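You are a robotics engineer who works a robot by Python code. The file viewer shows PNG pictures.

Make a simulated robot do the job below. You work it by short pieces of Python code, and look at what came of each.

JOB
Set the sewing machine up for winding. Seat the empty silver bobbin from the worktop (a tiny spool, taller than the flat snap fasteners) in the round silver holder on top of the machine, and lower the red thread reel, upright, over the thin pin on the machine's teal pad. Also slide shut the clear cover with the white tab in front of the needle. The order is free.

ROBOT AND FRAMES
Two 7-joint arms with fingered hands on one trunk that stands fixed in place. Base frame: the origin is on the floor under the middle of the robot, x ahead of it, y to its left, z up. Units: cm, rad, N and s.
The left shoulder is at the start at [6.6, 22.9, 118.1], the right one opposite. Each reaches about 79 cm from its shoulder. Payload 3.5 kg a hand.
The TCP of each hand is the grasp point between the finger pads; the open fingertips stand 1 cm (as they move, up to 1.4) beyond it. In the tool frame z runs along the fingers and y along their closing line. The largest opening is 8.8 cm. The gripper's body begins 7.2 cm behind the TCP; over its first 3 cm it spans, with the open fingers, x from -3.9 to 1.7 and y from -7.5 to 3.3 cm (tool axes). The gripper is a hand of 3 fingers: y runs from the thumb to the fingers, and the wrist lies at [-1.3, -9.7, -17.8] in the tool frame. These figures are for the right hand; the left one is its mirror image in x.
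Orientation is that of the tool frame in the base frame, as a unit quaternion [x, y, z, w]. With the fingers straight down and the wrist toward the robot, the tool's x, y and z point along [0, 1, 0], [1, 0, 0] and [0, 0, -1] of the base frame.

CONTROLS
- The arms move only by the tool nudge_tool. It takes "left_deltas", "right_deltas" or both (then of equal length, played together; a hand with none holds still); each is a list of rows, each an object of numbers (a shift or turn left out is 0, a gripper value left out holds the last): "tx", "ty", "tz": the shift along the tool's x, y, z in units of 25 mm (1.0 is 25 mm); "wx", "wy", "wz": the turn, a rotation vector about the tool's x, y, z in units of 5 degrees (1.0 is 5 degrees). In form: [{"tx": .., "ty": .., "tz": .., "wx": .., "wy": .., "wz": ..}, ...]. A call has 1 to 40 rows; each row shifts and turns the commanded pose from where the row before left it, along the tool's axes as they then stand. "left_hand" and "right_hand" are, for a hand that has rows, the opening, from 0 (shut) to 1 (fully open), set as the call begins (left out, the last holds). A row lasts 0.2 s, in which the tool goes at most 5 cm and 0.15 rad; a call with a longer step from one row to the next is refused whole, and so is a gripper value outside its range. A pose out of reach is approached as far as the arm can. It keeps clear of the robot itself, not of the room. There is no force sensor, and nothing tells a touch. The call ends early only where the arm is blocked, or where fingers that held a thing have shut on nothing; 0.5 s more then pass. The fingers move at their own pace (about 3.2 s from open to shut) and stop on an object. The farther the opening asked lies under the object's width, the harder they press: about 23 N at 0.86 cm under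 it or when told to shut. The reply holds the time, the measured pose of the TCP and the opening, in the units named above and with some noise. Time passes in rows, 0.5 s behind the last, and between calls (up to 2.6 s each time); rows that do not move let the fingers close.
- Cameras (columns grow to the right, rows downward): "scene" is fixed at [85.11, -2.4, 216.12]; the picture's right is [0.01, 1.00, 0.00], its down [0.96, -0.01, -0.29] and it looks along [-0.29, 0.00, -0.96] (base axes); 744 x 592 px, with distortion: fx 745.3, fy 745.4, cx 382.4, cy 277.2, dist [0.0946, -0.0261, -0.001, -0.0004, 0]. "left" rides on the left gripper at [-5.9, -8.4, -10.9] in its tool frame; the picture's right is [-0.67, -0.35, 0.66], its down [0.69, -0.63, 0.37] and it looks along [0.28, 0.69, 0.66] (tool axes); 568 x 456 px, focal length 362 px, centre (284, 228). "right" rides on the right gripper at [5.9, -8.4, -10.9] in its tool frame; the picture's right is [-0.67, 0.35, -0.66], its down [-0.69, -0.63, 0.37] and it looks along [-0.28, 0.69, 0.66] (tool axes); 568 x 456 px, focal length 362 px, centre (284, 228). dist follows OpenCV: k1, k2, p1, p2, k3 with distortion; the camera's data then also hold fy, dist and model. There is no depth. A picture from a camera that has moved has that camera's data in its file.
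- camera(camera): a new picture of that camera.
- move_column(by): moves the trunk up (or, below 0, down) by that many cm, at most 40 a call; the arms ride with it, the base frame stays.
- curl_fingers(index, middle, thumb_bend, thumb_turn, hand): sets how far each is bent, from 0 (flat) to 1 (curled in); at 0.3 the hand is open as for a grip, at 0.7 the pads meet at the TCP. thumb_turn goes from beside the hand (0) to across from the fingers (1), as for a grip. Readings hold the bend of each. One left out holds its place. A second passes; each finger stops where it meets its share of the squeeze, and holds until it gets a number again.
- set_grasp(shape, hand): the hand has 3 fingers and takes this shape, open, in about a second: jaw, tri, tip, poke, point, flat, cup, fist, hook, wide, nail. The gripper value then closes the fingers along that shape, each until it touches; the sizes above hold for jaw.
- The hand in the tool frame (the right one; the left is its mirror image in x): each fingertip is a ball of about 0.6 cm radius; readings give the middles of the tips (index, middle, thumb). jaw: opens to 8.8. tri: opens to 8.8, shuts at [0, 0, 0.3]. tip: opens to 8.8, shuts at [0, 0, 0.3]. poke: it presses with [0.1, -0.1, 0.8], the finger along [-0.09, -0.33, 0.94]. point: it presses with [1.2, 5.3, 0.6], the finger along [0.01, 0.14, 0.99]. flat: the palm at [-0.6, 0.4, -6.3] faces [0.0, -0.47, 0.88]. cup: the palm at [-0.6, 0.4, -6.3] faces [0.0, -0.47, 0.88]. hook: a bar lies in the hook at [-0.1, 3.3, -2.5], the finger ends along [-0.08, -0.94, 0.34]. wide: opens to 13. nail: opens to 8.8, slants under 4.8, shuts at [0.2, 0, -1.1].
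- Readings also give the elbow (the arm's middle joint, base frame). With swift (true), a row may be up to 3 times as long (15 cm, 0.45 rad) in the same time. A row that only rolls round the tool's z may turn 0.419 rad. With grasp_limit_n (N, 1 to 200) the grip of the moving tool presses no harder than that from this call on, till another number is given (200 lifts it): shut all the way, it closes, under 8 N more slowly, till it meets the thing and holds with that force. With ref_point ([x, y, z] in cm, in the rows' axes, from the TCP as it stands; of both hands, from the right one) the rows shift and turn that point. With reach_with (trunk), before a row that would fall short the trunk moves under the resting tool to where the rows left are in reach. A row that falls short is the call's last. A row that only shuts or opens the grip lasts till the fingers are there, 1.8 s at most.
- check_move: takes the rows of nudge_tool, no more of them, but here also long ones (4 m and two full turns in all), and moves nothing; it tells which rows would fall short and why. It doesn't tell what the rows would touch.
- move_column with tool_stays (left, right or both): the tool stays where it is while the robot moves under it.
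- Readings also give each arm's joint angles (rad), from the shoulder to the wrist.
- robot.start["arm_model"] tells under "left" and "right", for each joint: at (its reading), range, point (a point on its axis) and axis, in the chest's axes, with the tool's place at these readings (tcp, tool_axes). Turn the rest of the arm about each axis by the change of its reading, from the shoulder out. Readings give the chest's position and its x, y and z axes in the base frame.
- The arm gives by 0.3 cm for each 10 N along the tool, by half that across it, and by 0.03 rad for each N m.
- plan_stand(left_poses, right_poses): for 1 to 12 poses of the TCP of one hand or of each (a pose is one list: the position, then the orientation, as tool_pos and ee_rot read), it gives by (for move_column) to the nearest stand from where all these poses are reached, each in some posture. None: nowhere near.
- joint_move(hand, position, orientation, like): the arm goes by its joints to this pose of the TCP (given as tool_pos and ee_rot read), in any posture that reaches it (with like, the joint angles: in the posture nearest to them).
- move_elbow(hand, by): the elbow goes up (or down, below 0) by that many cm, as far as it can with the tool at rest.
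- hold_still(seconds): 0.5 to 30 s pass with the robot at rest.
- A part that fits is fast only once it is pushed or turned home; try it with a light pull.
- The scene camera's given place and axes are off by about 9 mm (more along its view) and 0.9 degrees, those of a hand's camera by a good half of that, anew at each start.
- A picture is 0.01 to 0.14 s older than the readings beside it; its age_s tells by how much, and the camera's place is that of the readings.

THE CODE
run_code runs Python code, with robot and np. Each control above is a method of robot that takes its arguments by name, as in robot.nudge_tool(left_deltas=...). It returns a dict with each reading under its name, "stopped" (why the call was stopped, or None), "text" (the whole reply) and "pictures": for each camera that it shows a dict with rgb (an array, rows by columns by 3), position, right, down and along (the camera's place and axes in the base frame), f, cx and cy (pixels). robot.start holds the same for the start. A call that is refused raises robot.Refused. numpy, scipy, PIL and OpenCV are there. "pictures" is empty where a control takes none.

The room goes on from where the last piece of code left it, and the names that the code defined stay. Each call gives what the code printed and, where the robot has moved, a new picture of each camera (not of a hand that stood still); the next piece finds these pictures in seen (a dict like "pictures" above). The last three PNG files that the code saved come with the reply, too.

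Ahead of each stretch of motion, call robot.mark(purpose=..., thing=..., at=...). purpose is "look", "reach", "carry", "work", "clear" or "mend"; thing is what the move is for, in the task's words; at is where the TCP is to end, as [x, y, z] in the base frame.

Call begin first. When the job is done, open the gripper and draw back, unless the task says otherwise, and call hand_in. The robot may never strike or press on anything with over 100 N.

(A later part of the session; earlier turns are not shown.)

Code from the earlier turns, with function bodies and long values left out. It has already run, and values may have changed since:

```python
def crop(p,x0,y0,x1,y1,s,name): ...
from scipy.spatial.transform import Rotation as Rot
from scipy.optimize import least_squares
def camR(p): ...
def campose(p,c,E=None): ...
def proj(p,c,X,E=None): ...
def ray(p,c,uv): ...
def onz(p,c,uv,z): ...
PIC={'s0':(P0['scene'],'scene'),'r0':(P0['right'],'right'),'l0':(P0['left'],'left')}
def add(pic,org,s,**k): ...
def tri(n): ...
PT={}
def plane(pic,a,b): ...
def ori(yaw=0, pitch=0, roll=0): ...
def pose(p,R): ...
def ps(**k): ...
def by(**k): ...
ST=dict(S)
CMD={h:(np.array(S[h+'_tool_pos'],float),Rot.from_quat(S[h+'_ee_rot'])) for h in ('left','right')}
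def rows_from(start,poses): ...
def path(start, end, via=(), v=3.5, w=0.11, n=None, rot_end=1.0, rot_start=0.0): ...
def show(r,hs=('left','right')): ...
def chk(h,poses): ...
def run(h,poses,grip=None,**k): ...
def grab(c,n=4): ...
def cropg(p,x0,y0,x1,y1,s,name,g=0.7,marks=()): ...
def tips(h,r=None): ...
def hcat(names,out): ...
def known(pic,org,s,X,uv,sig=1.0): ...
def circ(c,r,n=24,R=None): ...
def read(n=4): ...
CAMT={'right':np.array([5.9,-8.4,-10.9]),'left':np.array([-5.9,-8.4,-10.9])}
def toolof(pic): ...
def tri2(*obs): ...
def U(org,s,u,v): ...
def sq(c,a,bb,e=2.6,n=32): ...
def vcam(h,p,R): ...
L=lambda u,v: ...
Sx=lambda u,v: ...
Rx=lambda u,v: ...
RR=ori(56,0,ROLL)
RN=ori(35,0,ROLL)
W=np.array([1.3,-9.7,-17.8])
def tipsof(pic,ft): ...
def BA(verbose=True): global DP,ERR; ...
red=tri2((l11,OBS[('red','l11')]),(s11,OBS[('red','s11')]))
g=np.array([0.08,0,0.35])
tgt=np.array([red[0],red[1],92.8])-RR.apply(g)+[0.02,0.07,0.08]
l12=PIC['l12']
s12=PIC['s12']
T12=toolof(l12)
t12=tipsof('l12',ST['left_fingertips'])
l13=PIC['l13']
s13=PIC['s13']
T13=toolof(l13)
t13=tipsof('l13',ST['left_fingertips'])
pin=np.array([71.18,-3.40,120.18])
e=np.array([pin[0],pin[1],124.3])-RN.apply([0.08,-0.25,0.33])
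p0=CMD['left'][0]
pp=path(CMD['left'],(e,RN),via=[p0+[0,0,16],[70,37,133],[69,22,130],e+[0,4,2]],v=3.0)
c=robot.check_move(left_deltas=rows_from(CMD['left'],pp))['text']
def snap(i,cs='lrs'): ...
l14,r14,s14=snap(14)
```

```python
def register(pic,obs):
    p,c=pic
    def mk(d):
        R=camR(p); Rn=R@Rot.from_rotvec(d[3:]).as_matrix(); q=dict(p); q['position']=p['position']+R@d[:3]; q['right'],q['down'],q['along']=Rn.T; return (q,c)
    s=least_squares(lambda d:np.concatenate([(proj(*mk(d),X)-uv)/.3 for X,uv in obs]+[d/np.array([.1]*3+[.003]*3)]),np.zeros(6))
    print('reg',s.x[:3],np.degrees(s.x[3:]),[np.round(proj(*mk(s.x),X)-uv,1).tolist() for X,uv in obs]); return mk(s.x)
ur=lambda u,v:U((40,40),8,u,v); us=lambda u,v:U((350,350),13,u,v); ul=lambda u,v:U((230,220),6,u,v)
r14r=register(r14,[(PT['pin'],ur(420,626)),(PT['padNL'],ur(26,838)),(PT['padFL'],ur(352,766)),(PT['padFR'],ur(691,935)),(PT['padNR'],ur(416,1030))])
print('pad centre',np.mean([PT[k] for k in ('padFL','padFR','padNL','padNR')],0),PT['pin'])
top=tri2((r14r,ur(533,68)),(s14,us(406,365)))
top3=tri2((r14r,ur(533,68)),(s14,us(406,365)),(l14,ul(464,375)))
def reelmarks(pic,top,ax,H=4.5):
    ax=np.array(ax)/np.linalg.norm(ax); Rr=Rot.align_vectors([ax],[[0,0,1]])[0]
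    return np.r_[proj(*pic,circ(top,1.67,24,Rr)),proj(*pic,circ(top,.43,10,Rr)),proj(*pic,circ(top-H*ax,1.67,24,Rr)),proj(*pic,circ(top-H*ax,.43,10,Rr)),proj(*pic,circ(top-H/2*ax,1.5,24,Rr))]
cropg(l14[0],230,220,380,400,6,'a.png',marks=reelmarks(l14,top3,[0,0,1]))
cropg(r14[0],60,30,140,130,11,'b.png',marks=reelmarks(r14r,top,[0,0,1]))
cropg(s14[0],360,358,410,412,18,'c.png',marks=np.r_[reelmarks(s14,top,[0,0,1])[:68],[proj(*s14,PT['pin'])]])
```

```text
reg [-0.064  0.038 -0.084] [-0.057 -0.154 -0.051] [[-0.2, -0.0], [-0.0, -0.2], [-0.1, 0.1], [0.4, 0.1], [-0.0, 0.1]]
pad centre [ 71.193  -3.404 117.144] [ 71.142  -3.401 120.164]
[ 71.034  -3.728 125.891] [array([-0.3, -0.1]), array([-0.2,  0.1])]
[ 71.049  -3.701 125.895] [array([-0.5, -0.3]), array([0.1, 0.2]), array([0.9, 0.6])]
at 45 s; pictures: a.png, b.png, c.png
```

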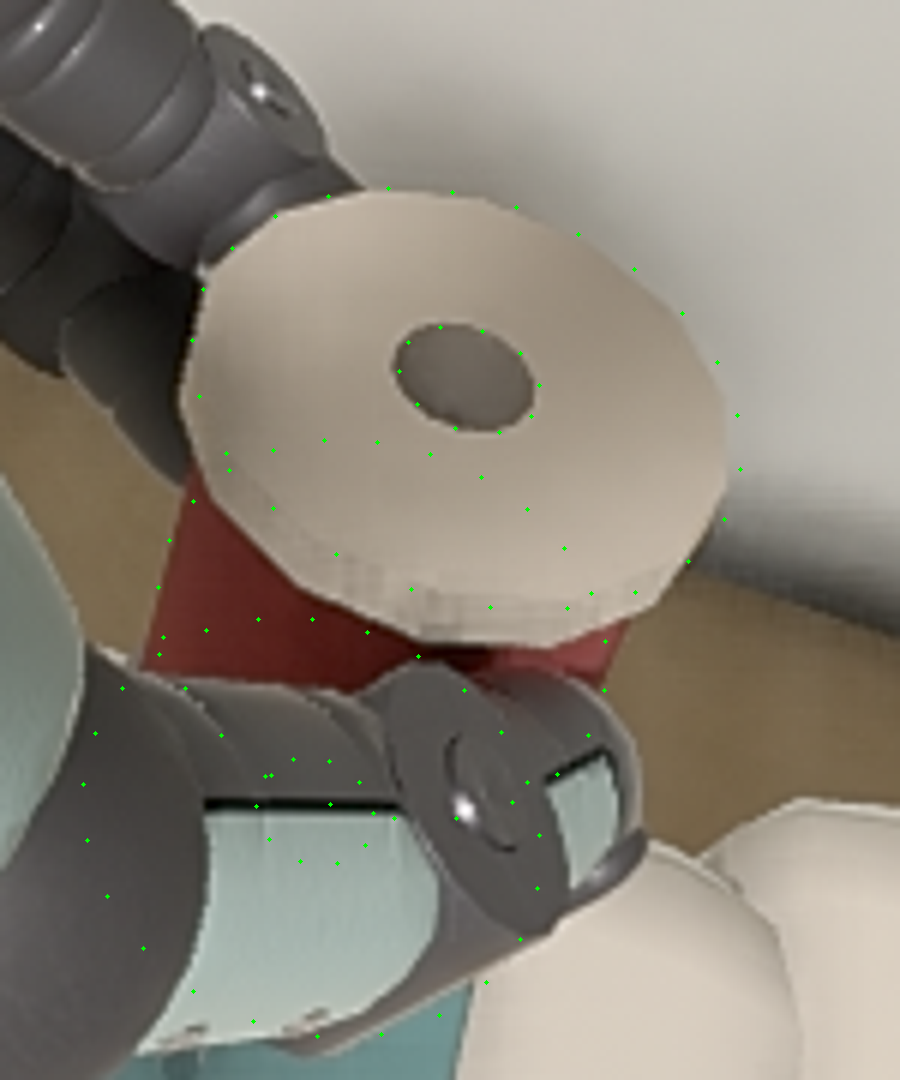

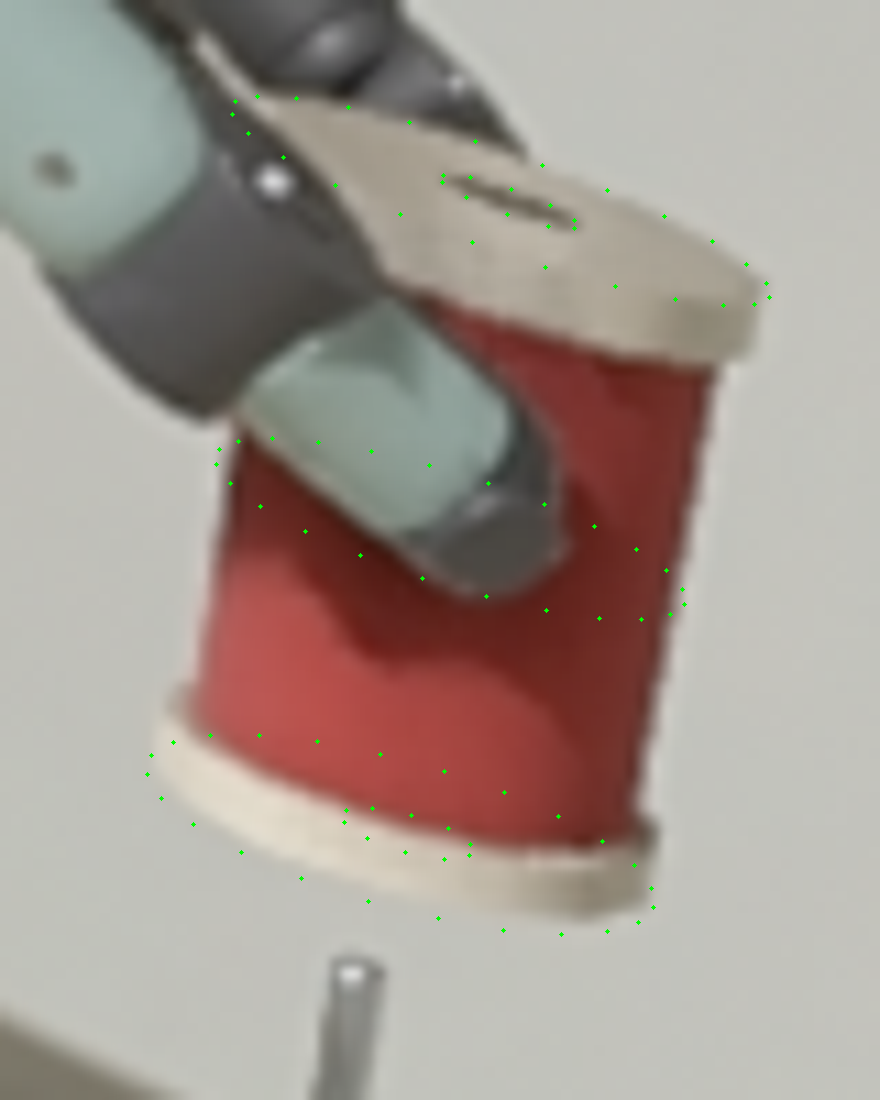

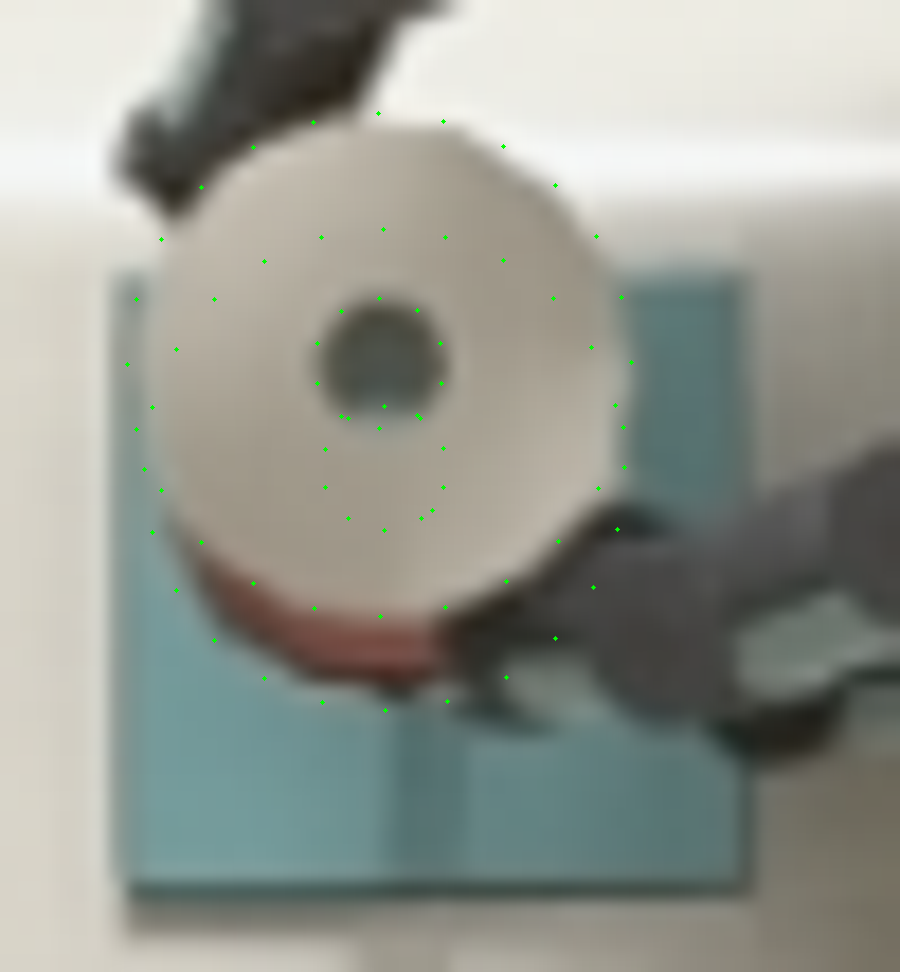

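```python
p0=CMD['left'][0]; e=p0+[0.17,0.32,-0.95]
r=run('left',path(CMD['left'],(e,RN),n=3))
l15,r15,s15=snap(15)
cropg(r15[0],40,40,160,180,8,'b.png',marks=reelmarks(r14r,np.array([71.18,-3.4,124.94]),[0,0,1],4.37)[:68].tolist()+[proj(*r14r,PT[k]) for k in ('pin','padNL','padNR','padFR')])
cropg(s15[0],360,358,410,412,18,'c.png',marks=np.r_[reelmarks(s15,np.array([71.18,-3.4,124.94]),[0,0,1],4.37)[:58]])
```

```text
t 45.7 stopped None
left [71.42, -2.83, 123.57] cmd [ 71.421  -2.746 123.597] rot err deg [-0.011  0.238  0.303] gap 2.36 bend [0.61, 0.61, 0.57, 1.0] 
  tips [[-0.5, 1.58, 0.32], [0.96, 1.57, 0.26], [-0.03, -2.1, 0.3]] q [2.417, 0.696, -1.484, 1.072, 1.667, -1.196, 2.377] elbow [36.08, 24.72, 123.42]
chest [5.82, -0.1, 104.25] [-12.8, 32.6]
at 46 s; pictures: scene, left, b.png, c.png
```

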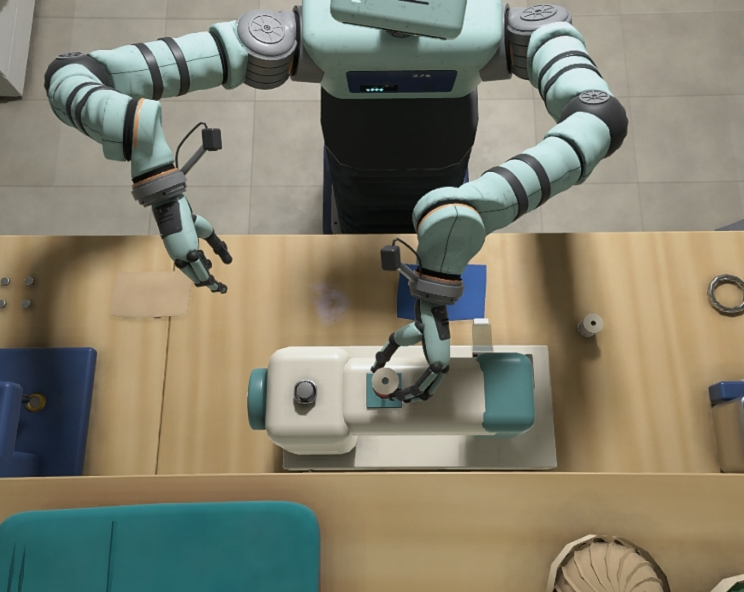

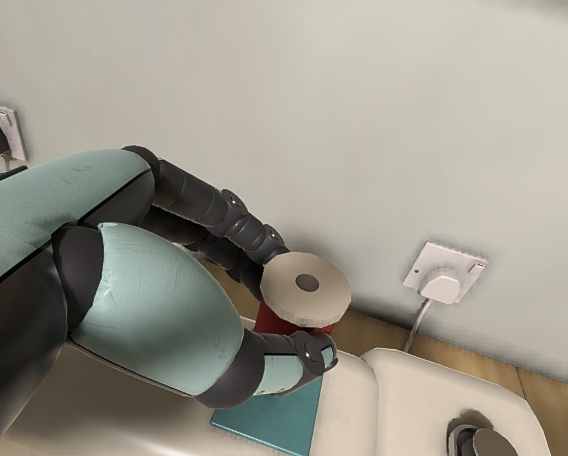

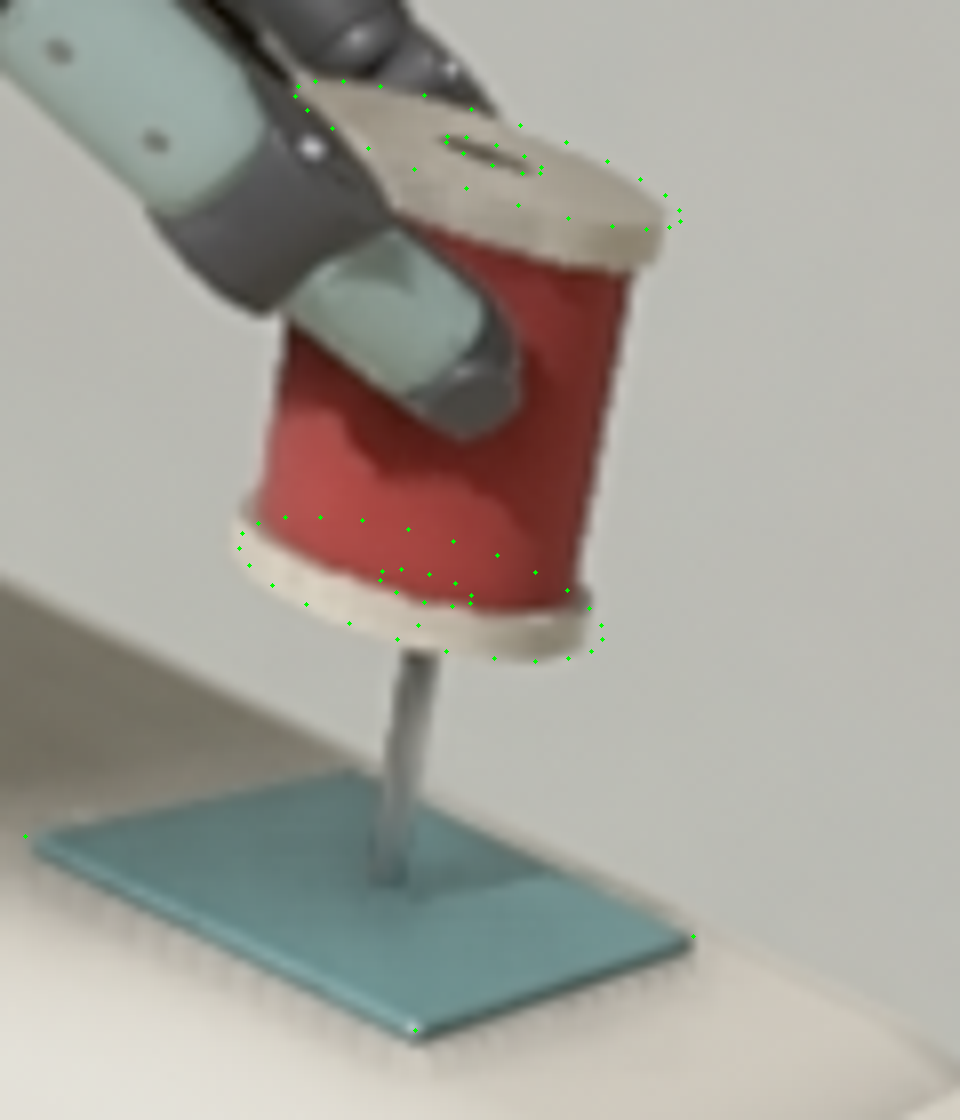

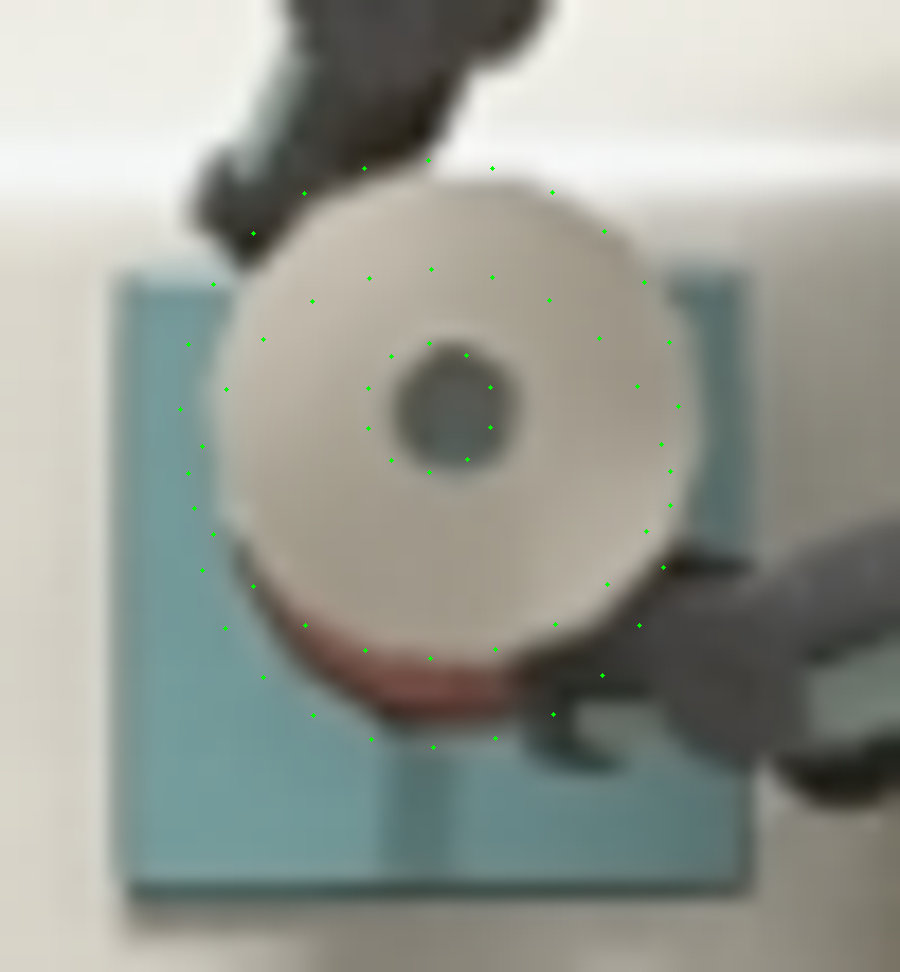

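```python
p0=CMD['left'][0]
r=run('left',[(p0+[0,-0.11,z],RN) for z in (-0.1,-0.35,-0.8,-1.3)])
l16,r16,s16=snap(16)
cropg(r16[0],40,40,160,180,8,'b.png',marks=reelmarks(r14r,np.array([71.18,-3.4,123.64]),[0,0,1],4.37)[:68].tolist()+[proj(*r14r,PT[k]) for k in ('pin','padNL','padNR','padFR')])
cropg(s16[0],360,358,410,412,18,'c.png',marks=np.r_[reelmarks(s15,np.array([71.18,-3.4,123.64]),[0,0,1],4.37)[:58]])
```

```text
t 47.0 stopped None
left [71.54, -2.94, 122.47] cmd [ 71.421  -2.856 122.297] rot err deg [0.08  0.077 0.287] gap 2.34 bend [0.61, 0.61, 0.59, 1.0] 
  tips [[-0.5, 1.58, 0.32], [0.96, 1.57, 0.26], [0.1, -2.09, 0.28]] q [2.403, 0.705, -1.492, 1.11, 1.639, -1.182, 2.41] elbow [36.21, 25.24, 123.07]
chest [5.82, -0.1, 104.25] [-12.8, 32.6]
at 47 s; pictures: scene, left, b.png, c.png
```

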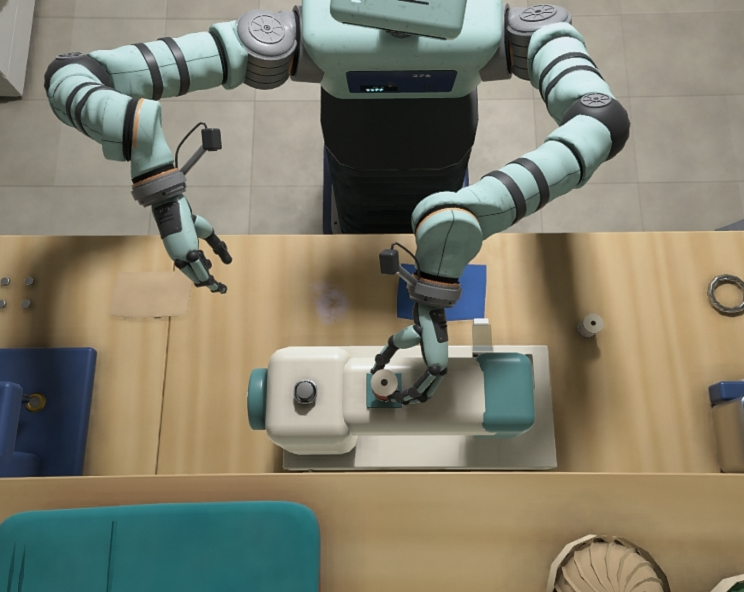

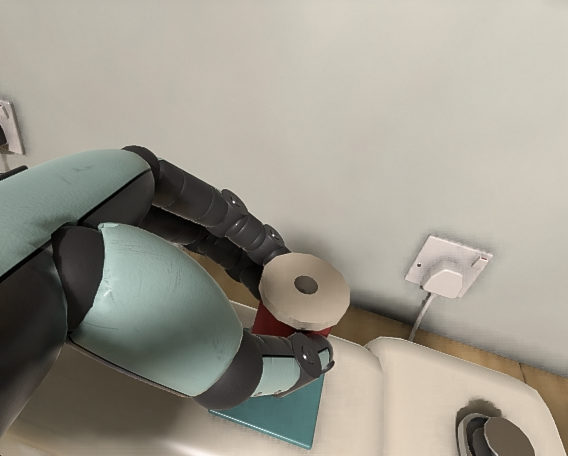

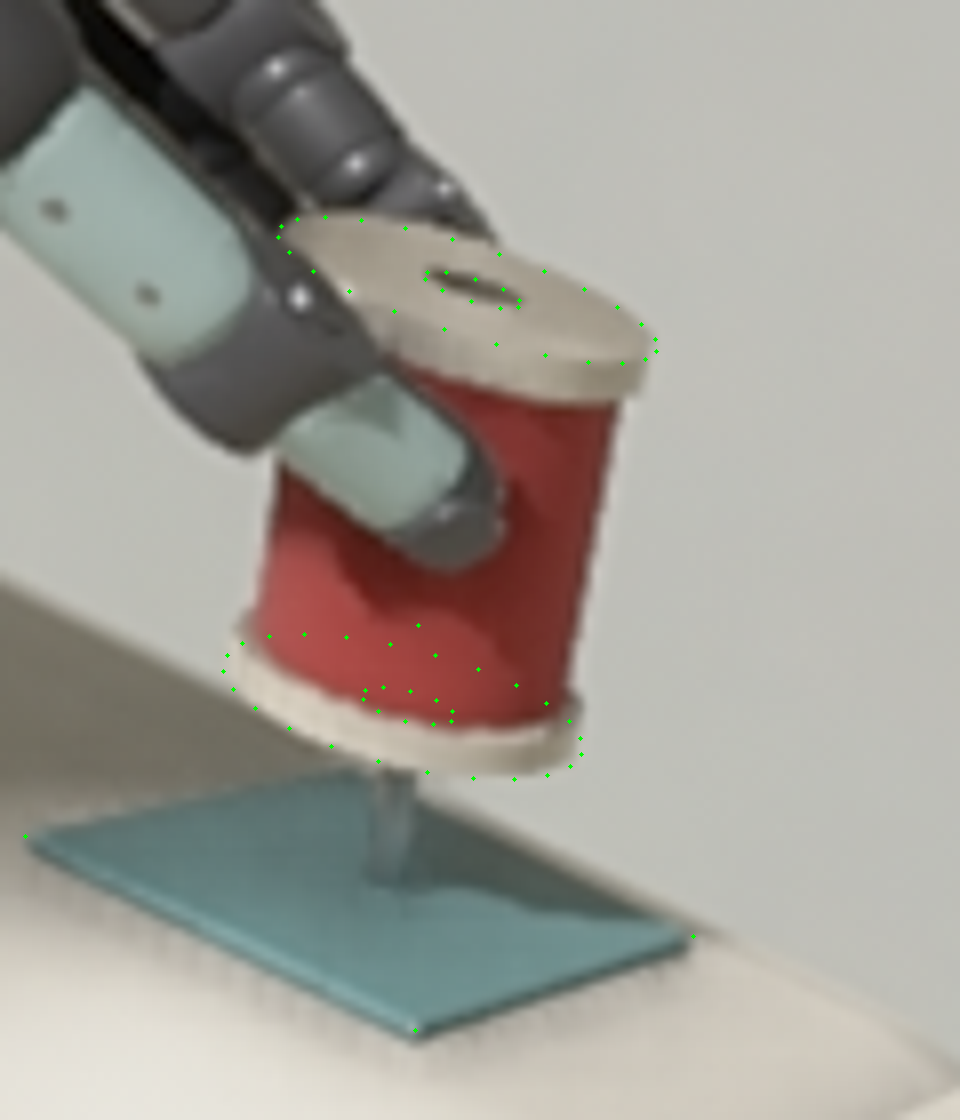

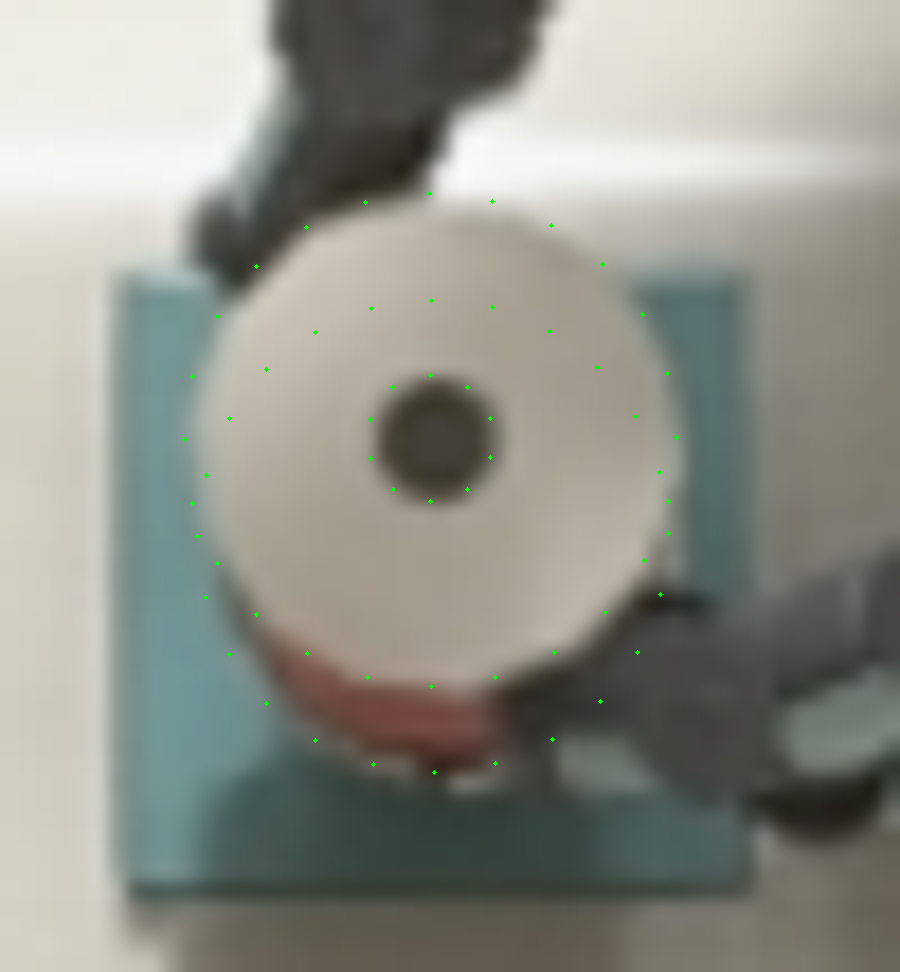

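```python
p0=CMD['left'][0]
r=run('left',path(CMD['left'],(p0+[-0.04,-0.02,-2.2],RN),n=5))
l17,r17,s17=snap(17)
cropg(r17[0],40,60,160,180,8,'b.png',marks=reelmarks(r14r,np.array([71.18,-3.4,121.51]),[0,0,1],4.37)[:58].tolist()+[proj(*r14r,PT[k]) for k in ('padNL','padNR','padFR')])
cropg(s17[0],360,358,410,412,18,'c.png',marks=np.r_[reelmarks(s15,np.array([71.18,-3.4,121.51]),[0,0,1],4.37)[:58]])
```

```text
t 48.3 stopped None
left [71.27, -2.84, 120.39] cmd [ 71.381  -2.876 120.097] rot err deg [0.08  0.077 0.287] gap 2.35 bend [0.61, 0.61, 0.57, 1.0] 
  tips [[-0.5, 1.58, 0.32], [0.96, 1.57, 0.26], [0.05, -2.07, 0.23]] q [2.377, 0.73, -1.506, 1.189, 1.583, -1.161, 2.473] elbow [36.49, 26.63, 122.47]
chest [5.8, -0.08, 104.26] [-12.8, 32.6]
at 48 s; pictures: scene, left, b.png, c.png
```

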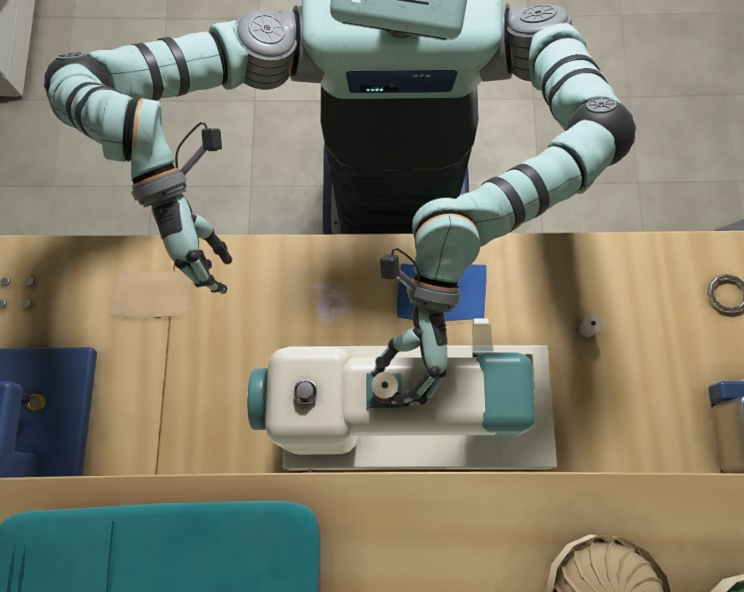

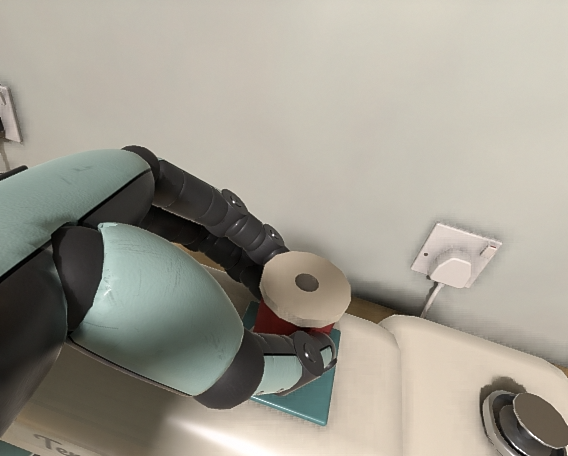

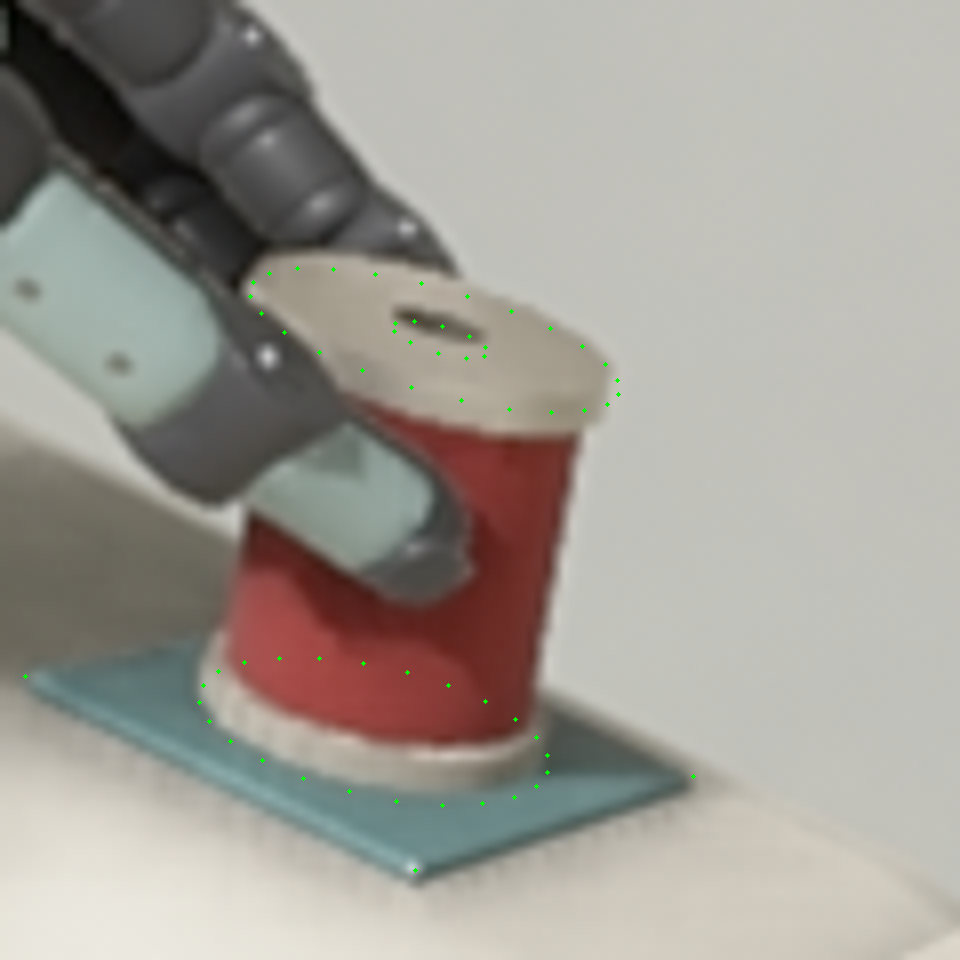

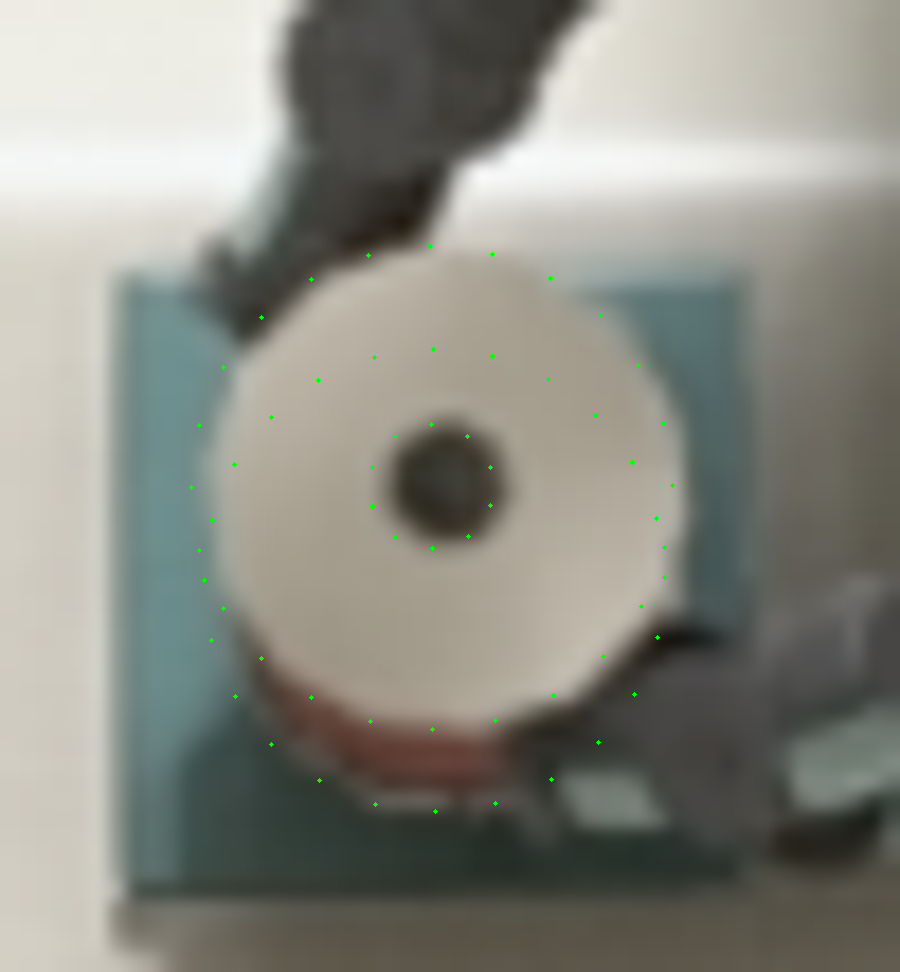

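```python
robot.mark(purpose='clear',thing='red thread reel',at=[65,3,124])
r=run('left',[CMD['left']],grip=0.62)
tabTL=tri2(L(556,810),Sx(425,131),Rx(112,430)); tabTR=tri2(L(713,693),Sx(190,131),Rx(277,572))
tabBL=tri2(L(585,838),Rx(95,485)); tabBR=tri2(L(740,718),Rx(258,622))
RC=ori(72,0,-50); p0=CMD['left'][0]; pre=np.array([53.3,12.5,96.6])
pp=path(CMD['left'],(pre,RC),via=[p0+[-5,7,7],[52,10,127],[50,12.5,108]],v=3.0,rot_start=0.15)
print(np.array([p for p,_ in pp]))
chk('left',pp+[(np.array([55,12.5,95.5]),RC),(np.array([59.6,12.5,95.5]),RC)])
l18,r18=snap(18,'lr')
cropg(r18[0],40,60,160,180,8,'b.png',marks=reelmarks(r14r,np.array([71.18,-3.4,121.51]),[0,0,1],4.37)[:58].tolist()+[proj(*r14r,PT[k]) for k in ('padNL','padNR','padFR')])
```

```text
t 49.7 stopped None
left [71.21, -2.98, 120.37] cmd [ 71.381  -2.876 120.097] rot err deg [-0.011  0.238  0.303] gap 5.53 bend [0.45, 0.45, 0.46, 0.99] 
  tips [[-0.5, 3.32, 0.45], [0.84, 3.26, 0.29], [-0.07, -3.43, 0.35]] q [2.377, 0.73, -1.506, 1.187, 1.585, -1.161, 2.473] elbow [36.77, 26.62, 122.36]
chest [5.81, -0.1, 104.25] [-12.8, 32.6]
[56.472 13.574 96.077] [array([0.1, 0.6]), array([-0.3,  0.1]), array([ 0.3, -0.2])]
[56.471 11.22  96.103] [array([0.3, 0.3]), array([-0.1,  0.1]), array([ 0.2, -0.2])]
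[56.485 13.607 94.725] [array([0. , 0.1]), array([0.1, 0. ])]
[56.517 11.255 94.766] [array([0. , 0.1]), array([0.1, 0. ])]
[[ 71.254  -2.701 120.27 ]
 [ 70.847  -2.18  120.769]
 [ 70.087  -1.317 121.534]
 [ 68.871  -0.123 122.447]
 [ 67.095   1.383 123.312]
 [ 64.808   3.088 123.815]
 [ 62.414   4.711 123.696]
 [ 60.065   6.213 122.915]
 [ 57.92    7.55  121.504]
 [ 56.092   8.695 119.571]
 [ 54.63    9.649 117.257]
 [ 53.53   10.427 114.691]
 [ 52.762  11.054 111.966]
 [ 52.294  11.55  109.147]
 [ 52.098  11.933 106.278]
 [ 52.154  12.215 103.392]
 [ 52.399  12.38  100.923]
 [ 52.716  12.461  99.016]
 [ 53.015  12.492  97.668]
 [ 53.225  12.499  96.866]
 [ 53.3    12.5    96.6  ]]
23 left hand would fall short: row 11, 12, 13, 14, 15, 16, 17, 18, 19, 20 (row 11: joint 1, 7 at its end (1 is at the shoulder); short by 2.6 cm and 0.052 rad; another posture of the arm reaches the last pose; with reach_with the robot looks for a place from which the rows are in reach)
left fingertips at the last pose, as now bent (base frame): [[61.2, 15.4, 95.7], [60.3, 15.7, 94.7], [58.8, 9.1, 95.4]]
at 50 s; pictures: scene, left, b.png
```

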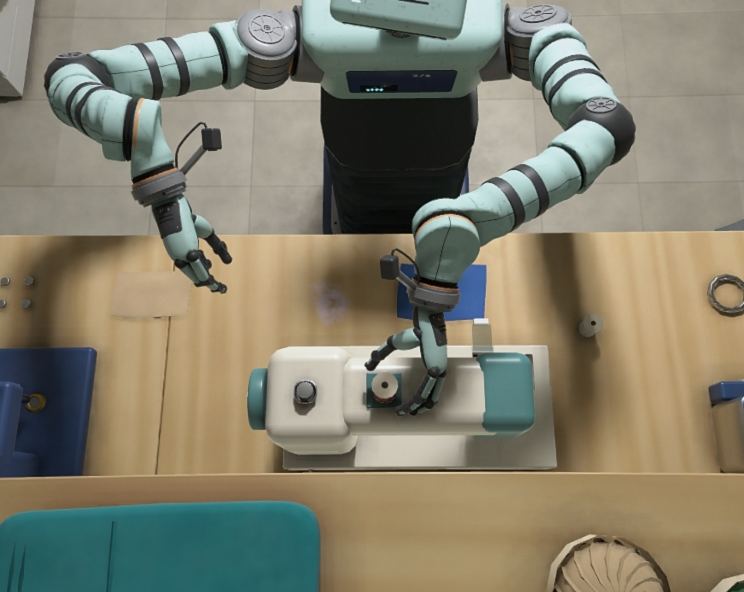

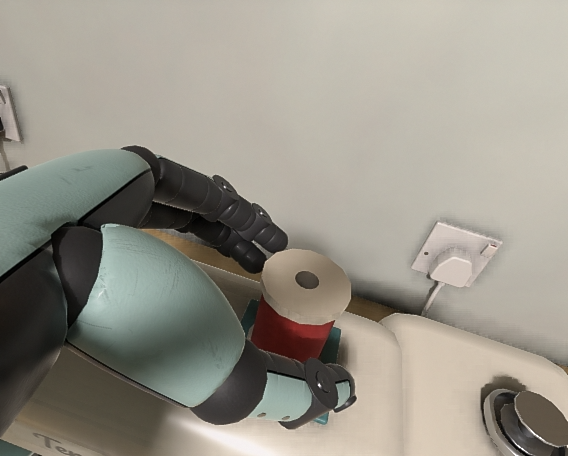

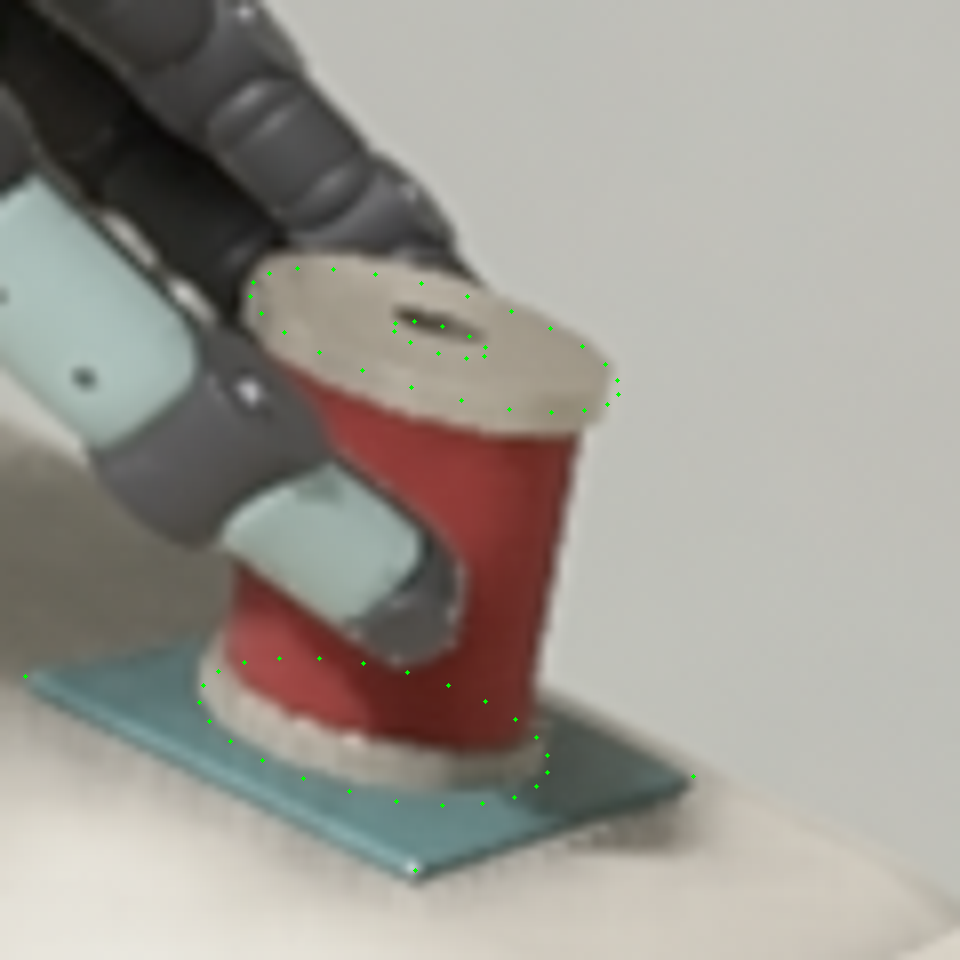

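```python
for a in [(55,0,-45),(45,10,-40),(35,20,-35),(25,30,-30),(35,25,-40),(20,40,-30),(45,15,-45)]:
    RC=ori(*a); pp=path(CMD['left'],(pre,RC),via=[p0+[-5,7,7],[54,10,127],[52,12.5,108]],v=3.0,rot_start=0.15)
    vc=vcam('left',[59.5,12.5,95.5],RC)
    print(a,'finger',RC.apply([0.09,-0.33,0.94]),'wrist',RC.apply(W),'cam',RC.apply(CAMT['left']),'body',min(RC.apply([x,y,-7.2])[2] for x in (-1.7,3.9) for y in (-7.5,3.3)),proj(*vc,[65.5,12.5,96]))
    print('  ',robot.check_move(left_deltas=rows_from(CMD['left'],pp+[(np.array([55,12.5,95.5]),RC),(np.array([59.6,12.5,95.5]),RC)]))['text'][:130])
```

```text
(55, 0, -45) finger [ 0.303 -0.615 -0.728] wrist [-16.627  -0.199  11.667] cam [-7.714 -4.853 11.879] body 2.333452377915607 [361.354 209.911]
   left hand would fall short: row 13, 14, 15, 16, 17, 18, 19, 21 (row 13: joint 1, 7 at its end (1 is at the shoulder); short by 2.4
(45, 10, -40) finger [ 0.244 -0.513 -0.823] wrist [-17.121   0.468  10.921] cam [-9.099 -5.582 10.499] body 1.660578851911537 [339.796 208.825]
   left hand would fall short: row 14, 15, 16, 17, 18, 19 (row 14: joint 7 at its end (1 is at the shoulder); short by 1.0 cm and 0.0
(35, 20, -35) finger [ 0.243 -0.398 -0.885] wrist [-17.81    1.293   9.683] cam [-10.729  -5.781   8.697] body 0.8750134462484468 [322.057 216.555]
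   every row is in reach
left fingertips at the last pose, as now bent (base frame): [[62.5, 13.7, 96.7], [62.0, 14.8, 96.0], [57.1, 
(25, 30, -30) finger [ 0.296 -0.295 -0.909] wrist [-18.541   2.416   7.937] cam [-12.351  -5.384   6.53 ] body -0.0387495373796559 [309.59  230.905]
   every row is in reach
left fingertips at the last pose, as now bent (base frame): [[62.5, 13.1, 97.1], [62.2, 14.4, 96.6], [57.1, 
(35, 25, -40) finger [ 0.331 -0.421 -0.845] wrist [-18.766   2.043   7.501] cam [-11.866  -5.273   7.455] body -0.44287556881946494 [321.463 228.792]
   every row is in reach
left fingertips at the last pose, as now bent (base frame): [[62.4, 13.6, 97.0], [62.0, 14.7, 96.2], [57.2, 
(20, 40, -30) finger [ 0.415 -0.266 -0.87 ] wrist [-19.33    3.634   5.076] cam [-13.647  -4.605   4.092] body -1.538113309914695 [307.134 250.056]
   every row is in reach
left fingertips at the last pose, as now bent (base frame): [[62.2, 12.7, 97.6], [62.2, 14.0, 97.1], [57.3, 
(45, 15, -45) finger [ 0.333 -0.517 -0.789] wrist [-18.31    0.79    8.759] cam [-10.411  -5.411   9.301] body 0.3127990779754174 [338.409 220.801]
   left hand would fall short: row 14, 15, 16, 17, 18 (row 14: joint 7 at its end (1 is at the shoulder); short by 2.8 cm and 0.035 r
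at 50 s; pictures: scene
```

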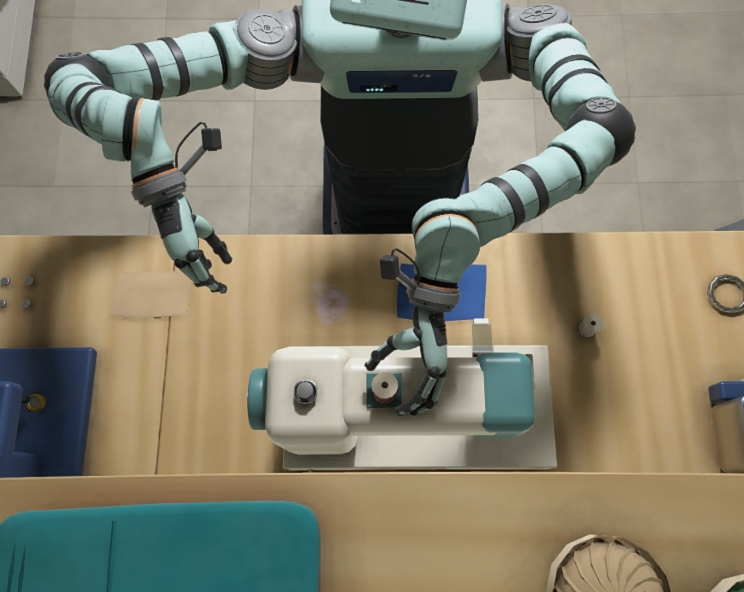

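```python
RC=ori(28,32,-34); pre=np.array([53.6,12.45,97.0])
pp=path(CMD['left'],(pre,RC),via=[p0+[-5,7,8],[54,10,128],[52,12.5,108]],v=3.0,rot_start=0.2)
c=robot.check_move(left_deltas=rows_from(CMD['left'],pp+[(np.array([55,12.5,95.5]),RC),(np.array([59.6,12.5,95.5]),RC)]))['text']; print(c)
ft=np.array(ST['left_fingertips'])
print(np.array([(p+R.apply(ft)).ravel() for p,R in pp]).round(1))
assert 'every row' in c
for p,R in pp:
    for t in p+R.apply(ft): assert t[0]<62.5 or t[2]>118.9
robot.mark(purpose='reach',thing='clear cover with the white tab',at=[55.5,12.45,95.5])
r=run('left',pp)
r=robot.set_grasp(shape='poke',hand='left'); show(r,('left',))
l19,r19,s19=snap(19)
t19=tipsof('l19',ST['left_fingertips']); print(t19)
cropg(l19[0],220,180,420,360,5,'a.png',g=.9,marks=proj(*l19,np.array([tabTL,tabTR,tabBL,tabBR,t19[0]])))
cropg(s19[0],440,270,530,370,9,'b.png',g=.9,marks=proj(*s19,np.array([tabTL,tabTR,t19[0]])))
```

```text
every row is in reach
left fingertips at the last pose, as now bent (base frame): [[62.4, 13.2, 97.3], [62.1, 14.5, 96.7], [57.2, 11.0, 93.5]]
[[ 74.4  -1.3 120.5  73.8  -0.7 119.4  68.6  -5.  120.1]
 [ 74.   -0.9 121.   73.4  -0.2 120.   68.3  -4.5 120.7]
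 [ 73.3  -0.  121.8  72.7   0.6 120.8  67.6  -3.6 121.5]
 [ 72.2   1.1 122.9  71.6   1.8 121.8  66.5  -2.5 122.6]
 [ 70.6   2.6 123.9  70.    3.3 122.9  64.8  -1.  123.6]
 [ 68.4   4.4 124.6  67.9   5.1 123.6  62.7   0.8 124.2]
 [ 66.1   6.1 124.7  65.6   6.8 123.7  60.4   2.5 124. ]
 [ 63.9   7.7 124.   63.4   8.5 123.   58.2   4.1 123. ]
 [ 61.9   9.  122.6  61.4   9.8 121.6  56.2   5.5 121.3]
 [ 60.2  10.1 120.6  59.8  11.  119.7  54.6   6.7 119.1]
 [ 58.9  11.  118.4  58.5  11.9 117.5  53.3   7.7 116.6]
 [ 57.9  11.7 115.9  57.5  12.6 115.1  52.4   8.4 113.8]
 [ 57.2  12.2 113.3  56.8  13.2 112.5  51.6   9.1 111. ]
 [ 56.6  12.6 110.7  56.2  13.7 109.9  51.2   9.6 108. ]
 [ 56.3  12.9 108.   55.9  14.  107.3  50.9  10.1 105.1]
 [ 56.1  13.1 105.2  55.8  14.2 104.6  50.8  10.4 102.1]
 [ 56.1  13.2 102.9  55.8  14.4 102.2  50.8  10.7  99.5]
 [ 56.2  13.2 101.   55.9  14.4 100.4  51.   10.8  97.5]
 [ 56.3  13.2  99.7  56.   14.4  99.2  51.1  10.9  96.1]
 [ 56.4  13.2  98.9  56.1  14.4  98.4  51.2  10.9  95.3]
 [ 56.4  13.2  98.7  56.1  14.4  98.1  51.3  10.9  95. ]]
t 54.5 stopped None
left [53.51, 12.42, 97.19] cmd [53.6  12.45 97.  ] rot err deg [ 0.01  -0.179 -0.046] gap 5.58 bend [0.45, 0.45, 0.45, 0.99] 
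  tips [[-0.5, 3.32, 0.45], [0.84, 3.26, 0.29], [-0.07, -3.43, 0.35]] q [1.859, 1.215, -1.51, 2.505, 0.949, -1.984, 3.005] elbow [34.05, 42.73, 111.33]
chest [5.81, -0.1, 103.98] [-12.8, 32.6]
t 56.1 stopped None
left [53.56, 12.51, 97.26] cmd [53.6  12.45 97.  ] rot err deg [ 0.029 -0.103  0.049] gap 0.0 bend [0.65, 0.9, 1.0, 0.92] 
  tips [[-0.12, 0.56, 0.36], [0.8, -0.29, -3.54], [-1.01, 0.2, -3.08]] q [1.859, 1.218, -1.51, 2.506, 0.949, -1.979, 3.004] elbow [34.11, 42.52, 111.29]
chest [5.83, -0.09, 103.98] [-12.8, 32.6]
[[54.149 12.467 97.21 ]
 [50.857 14.048 99.064]
 [51.754 12.533 99.858]]
at 56 s; pictures: scene, left, a.png, b.png
```

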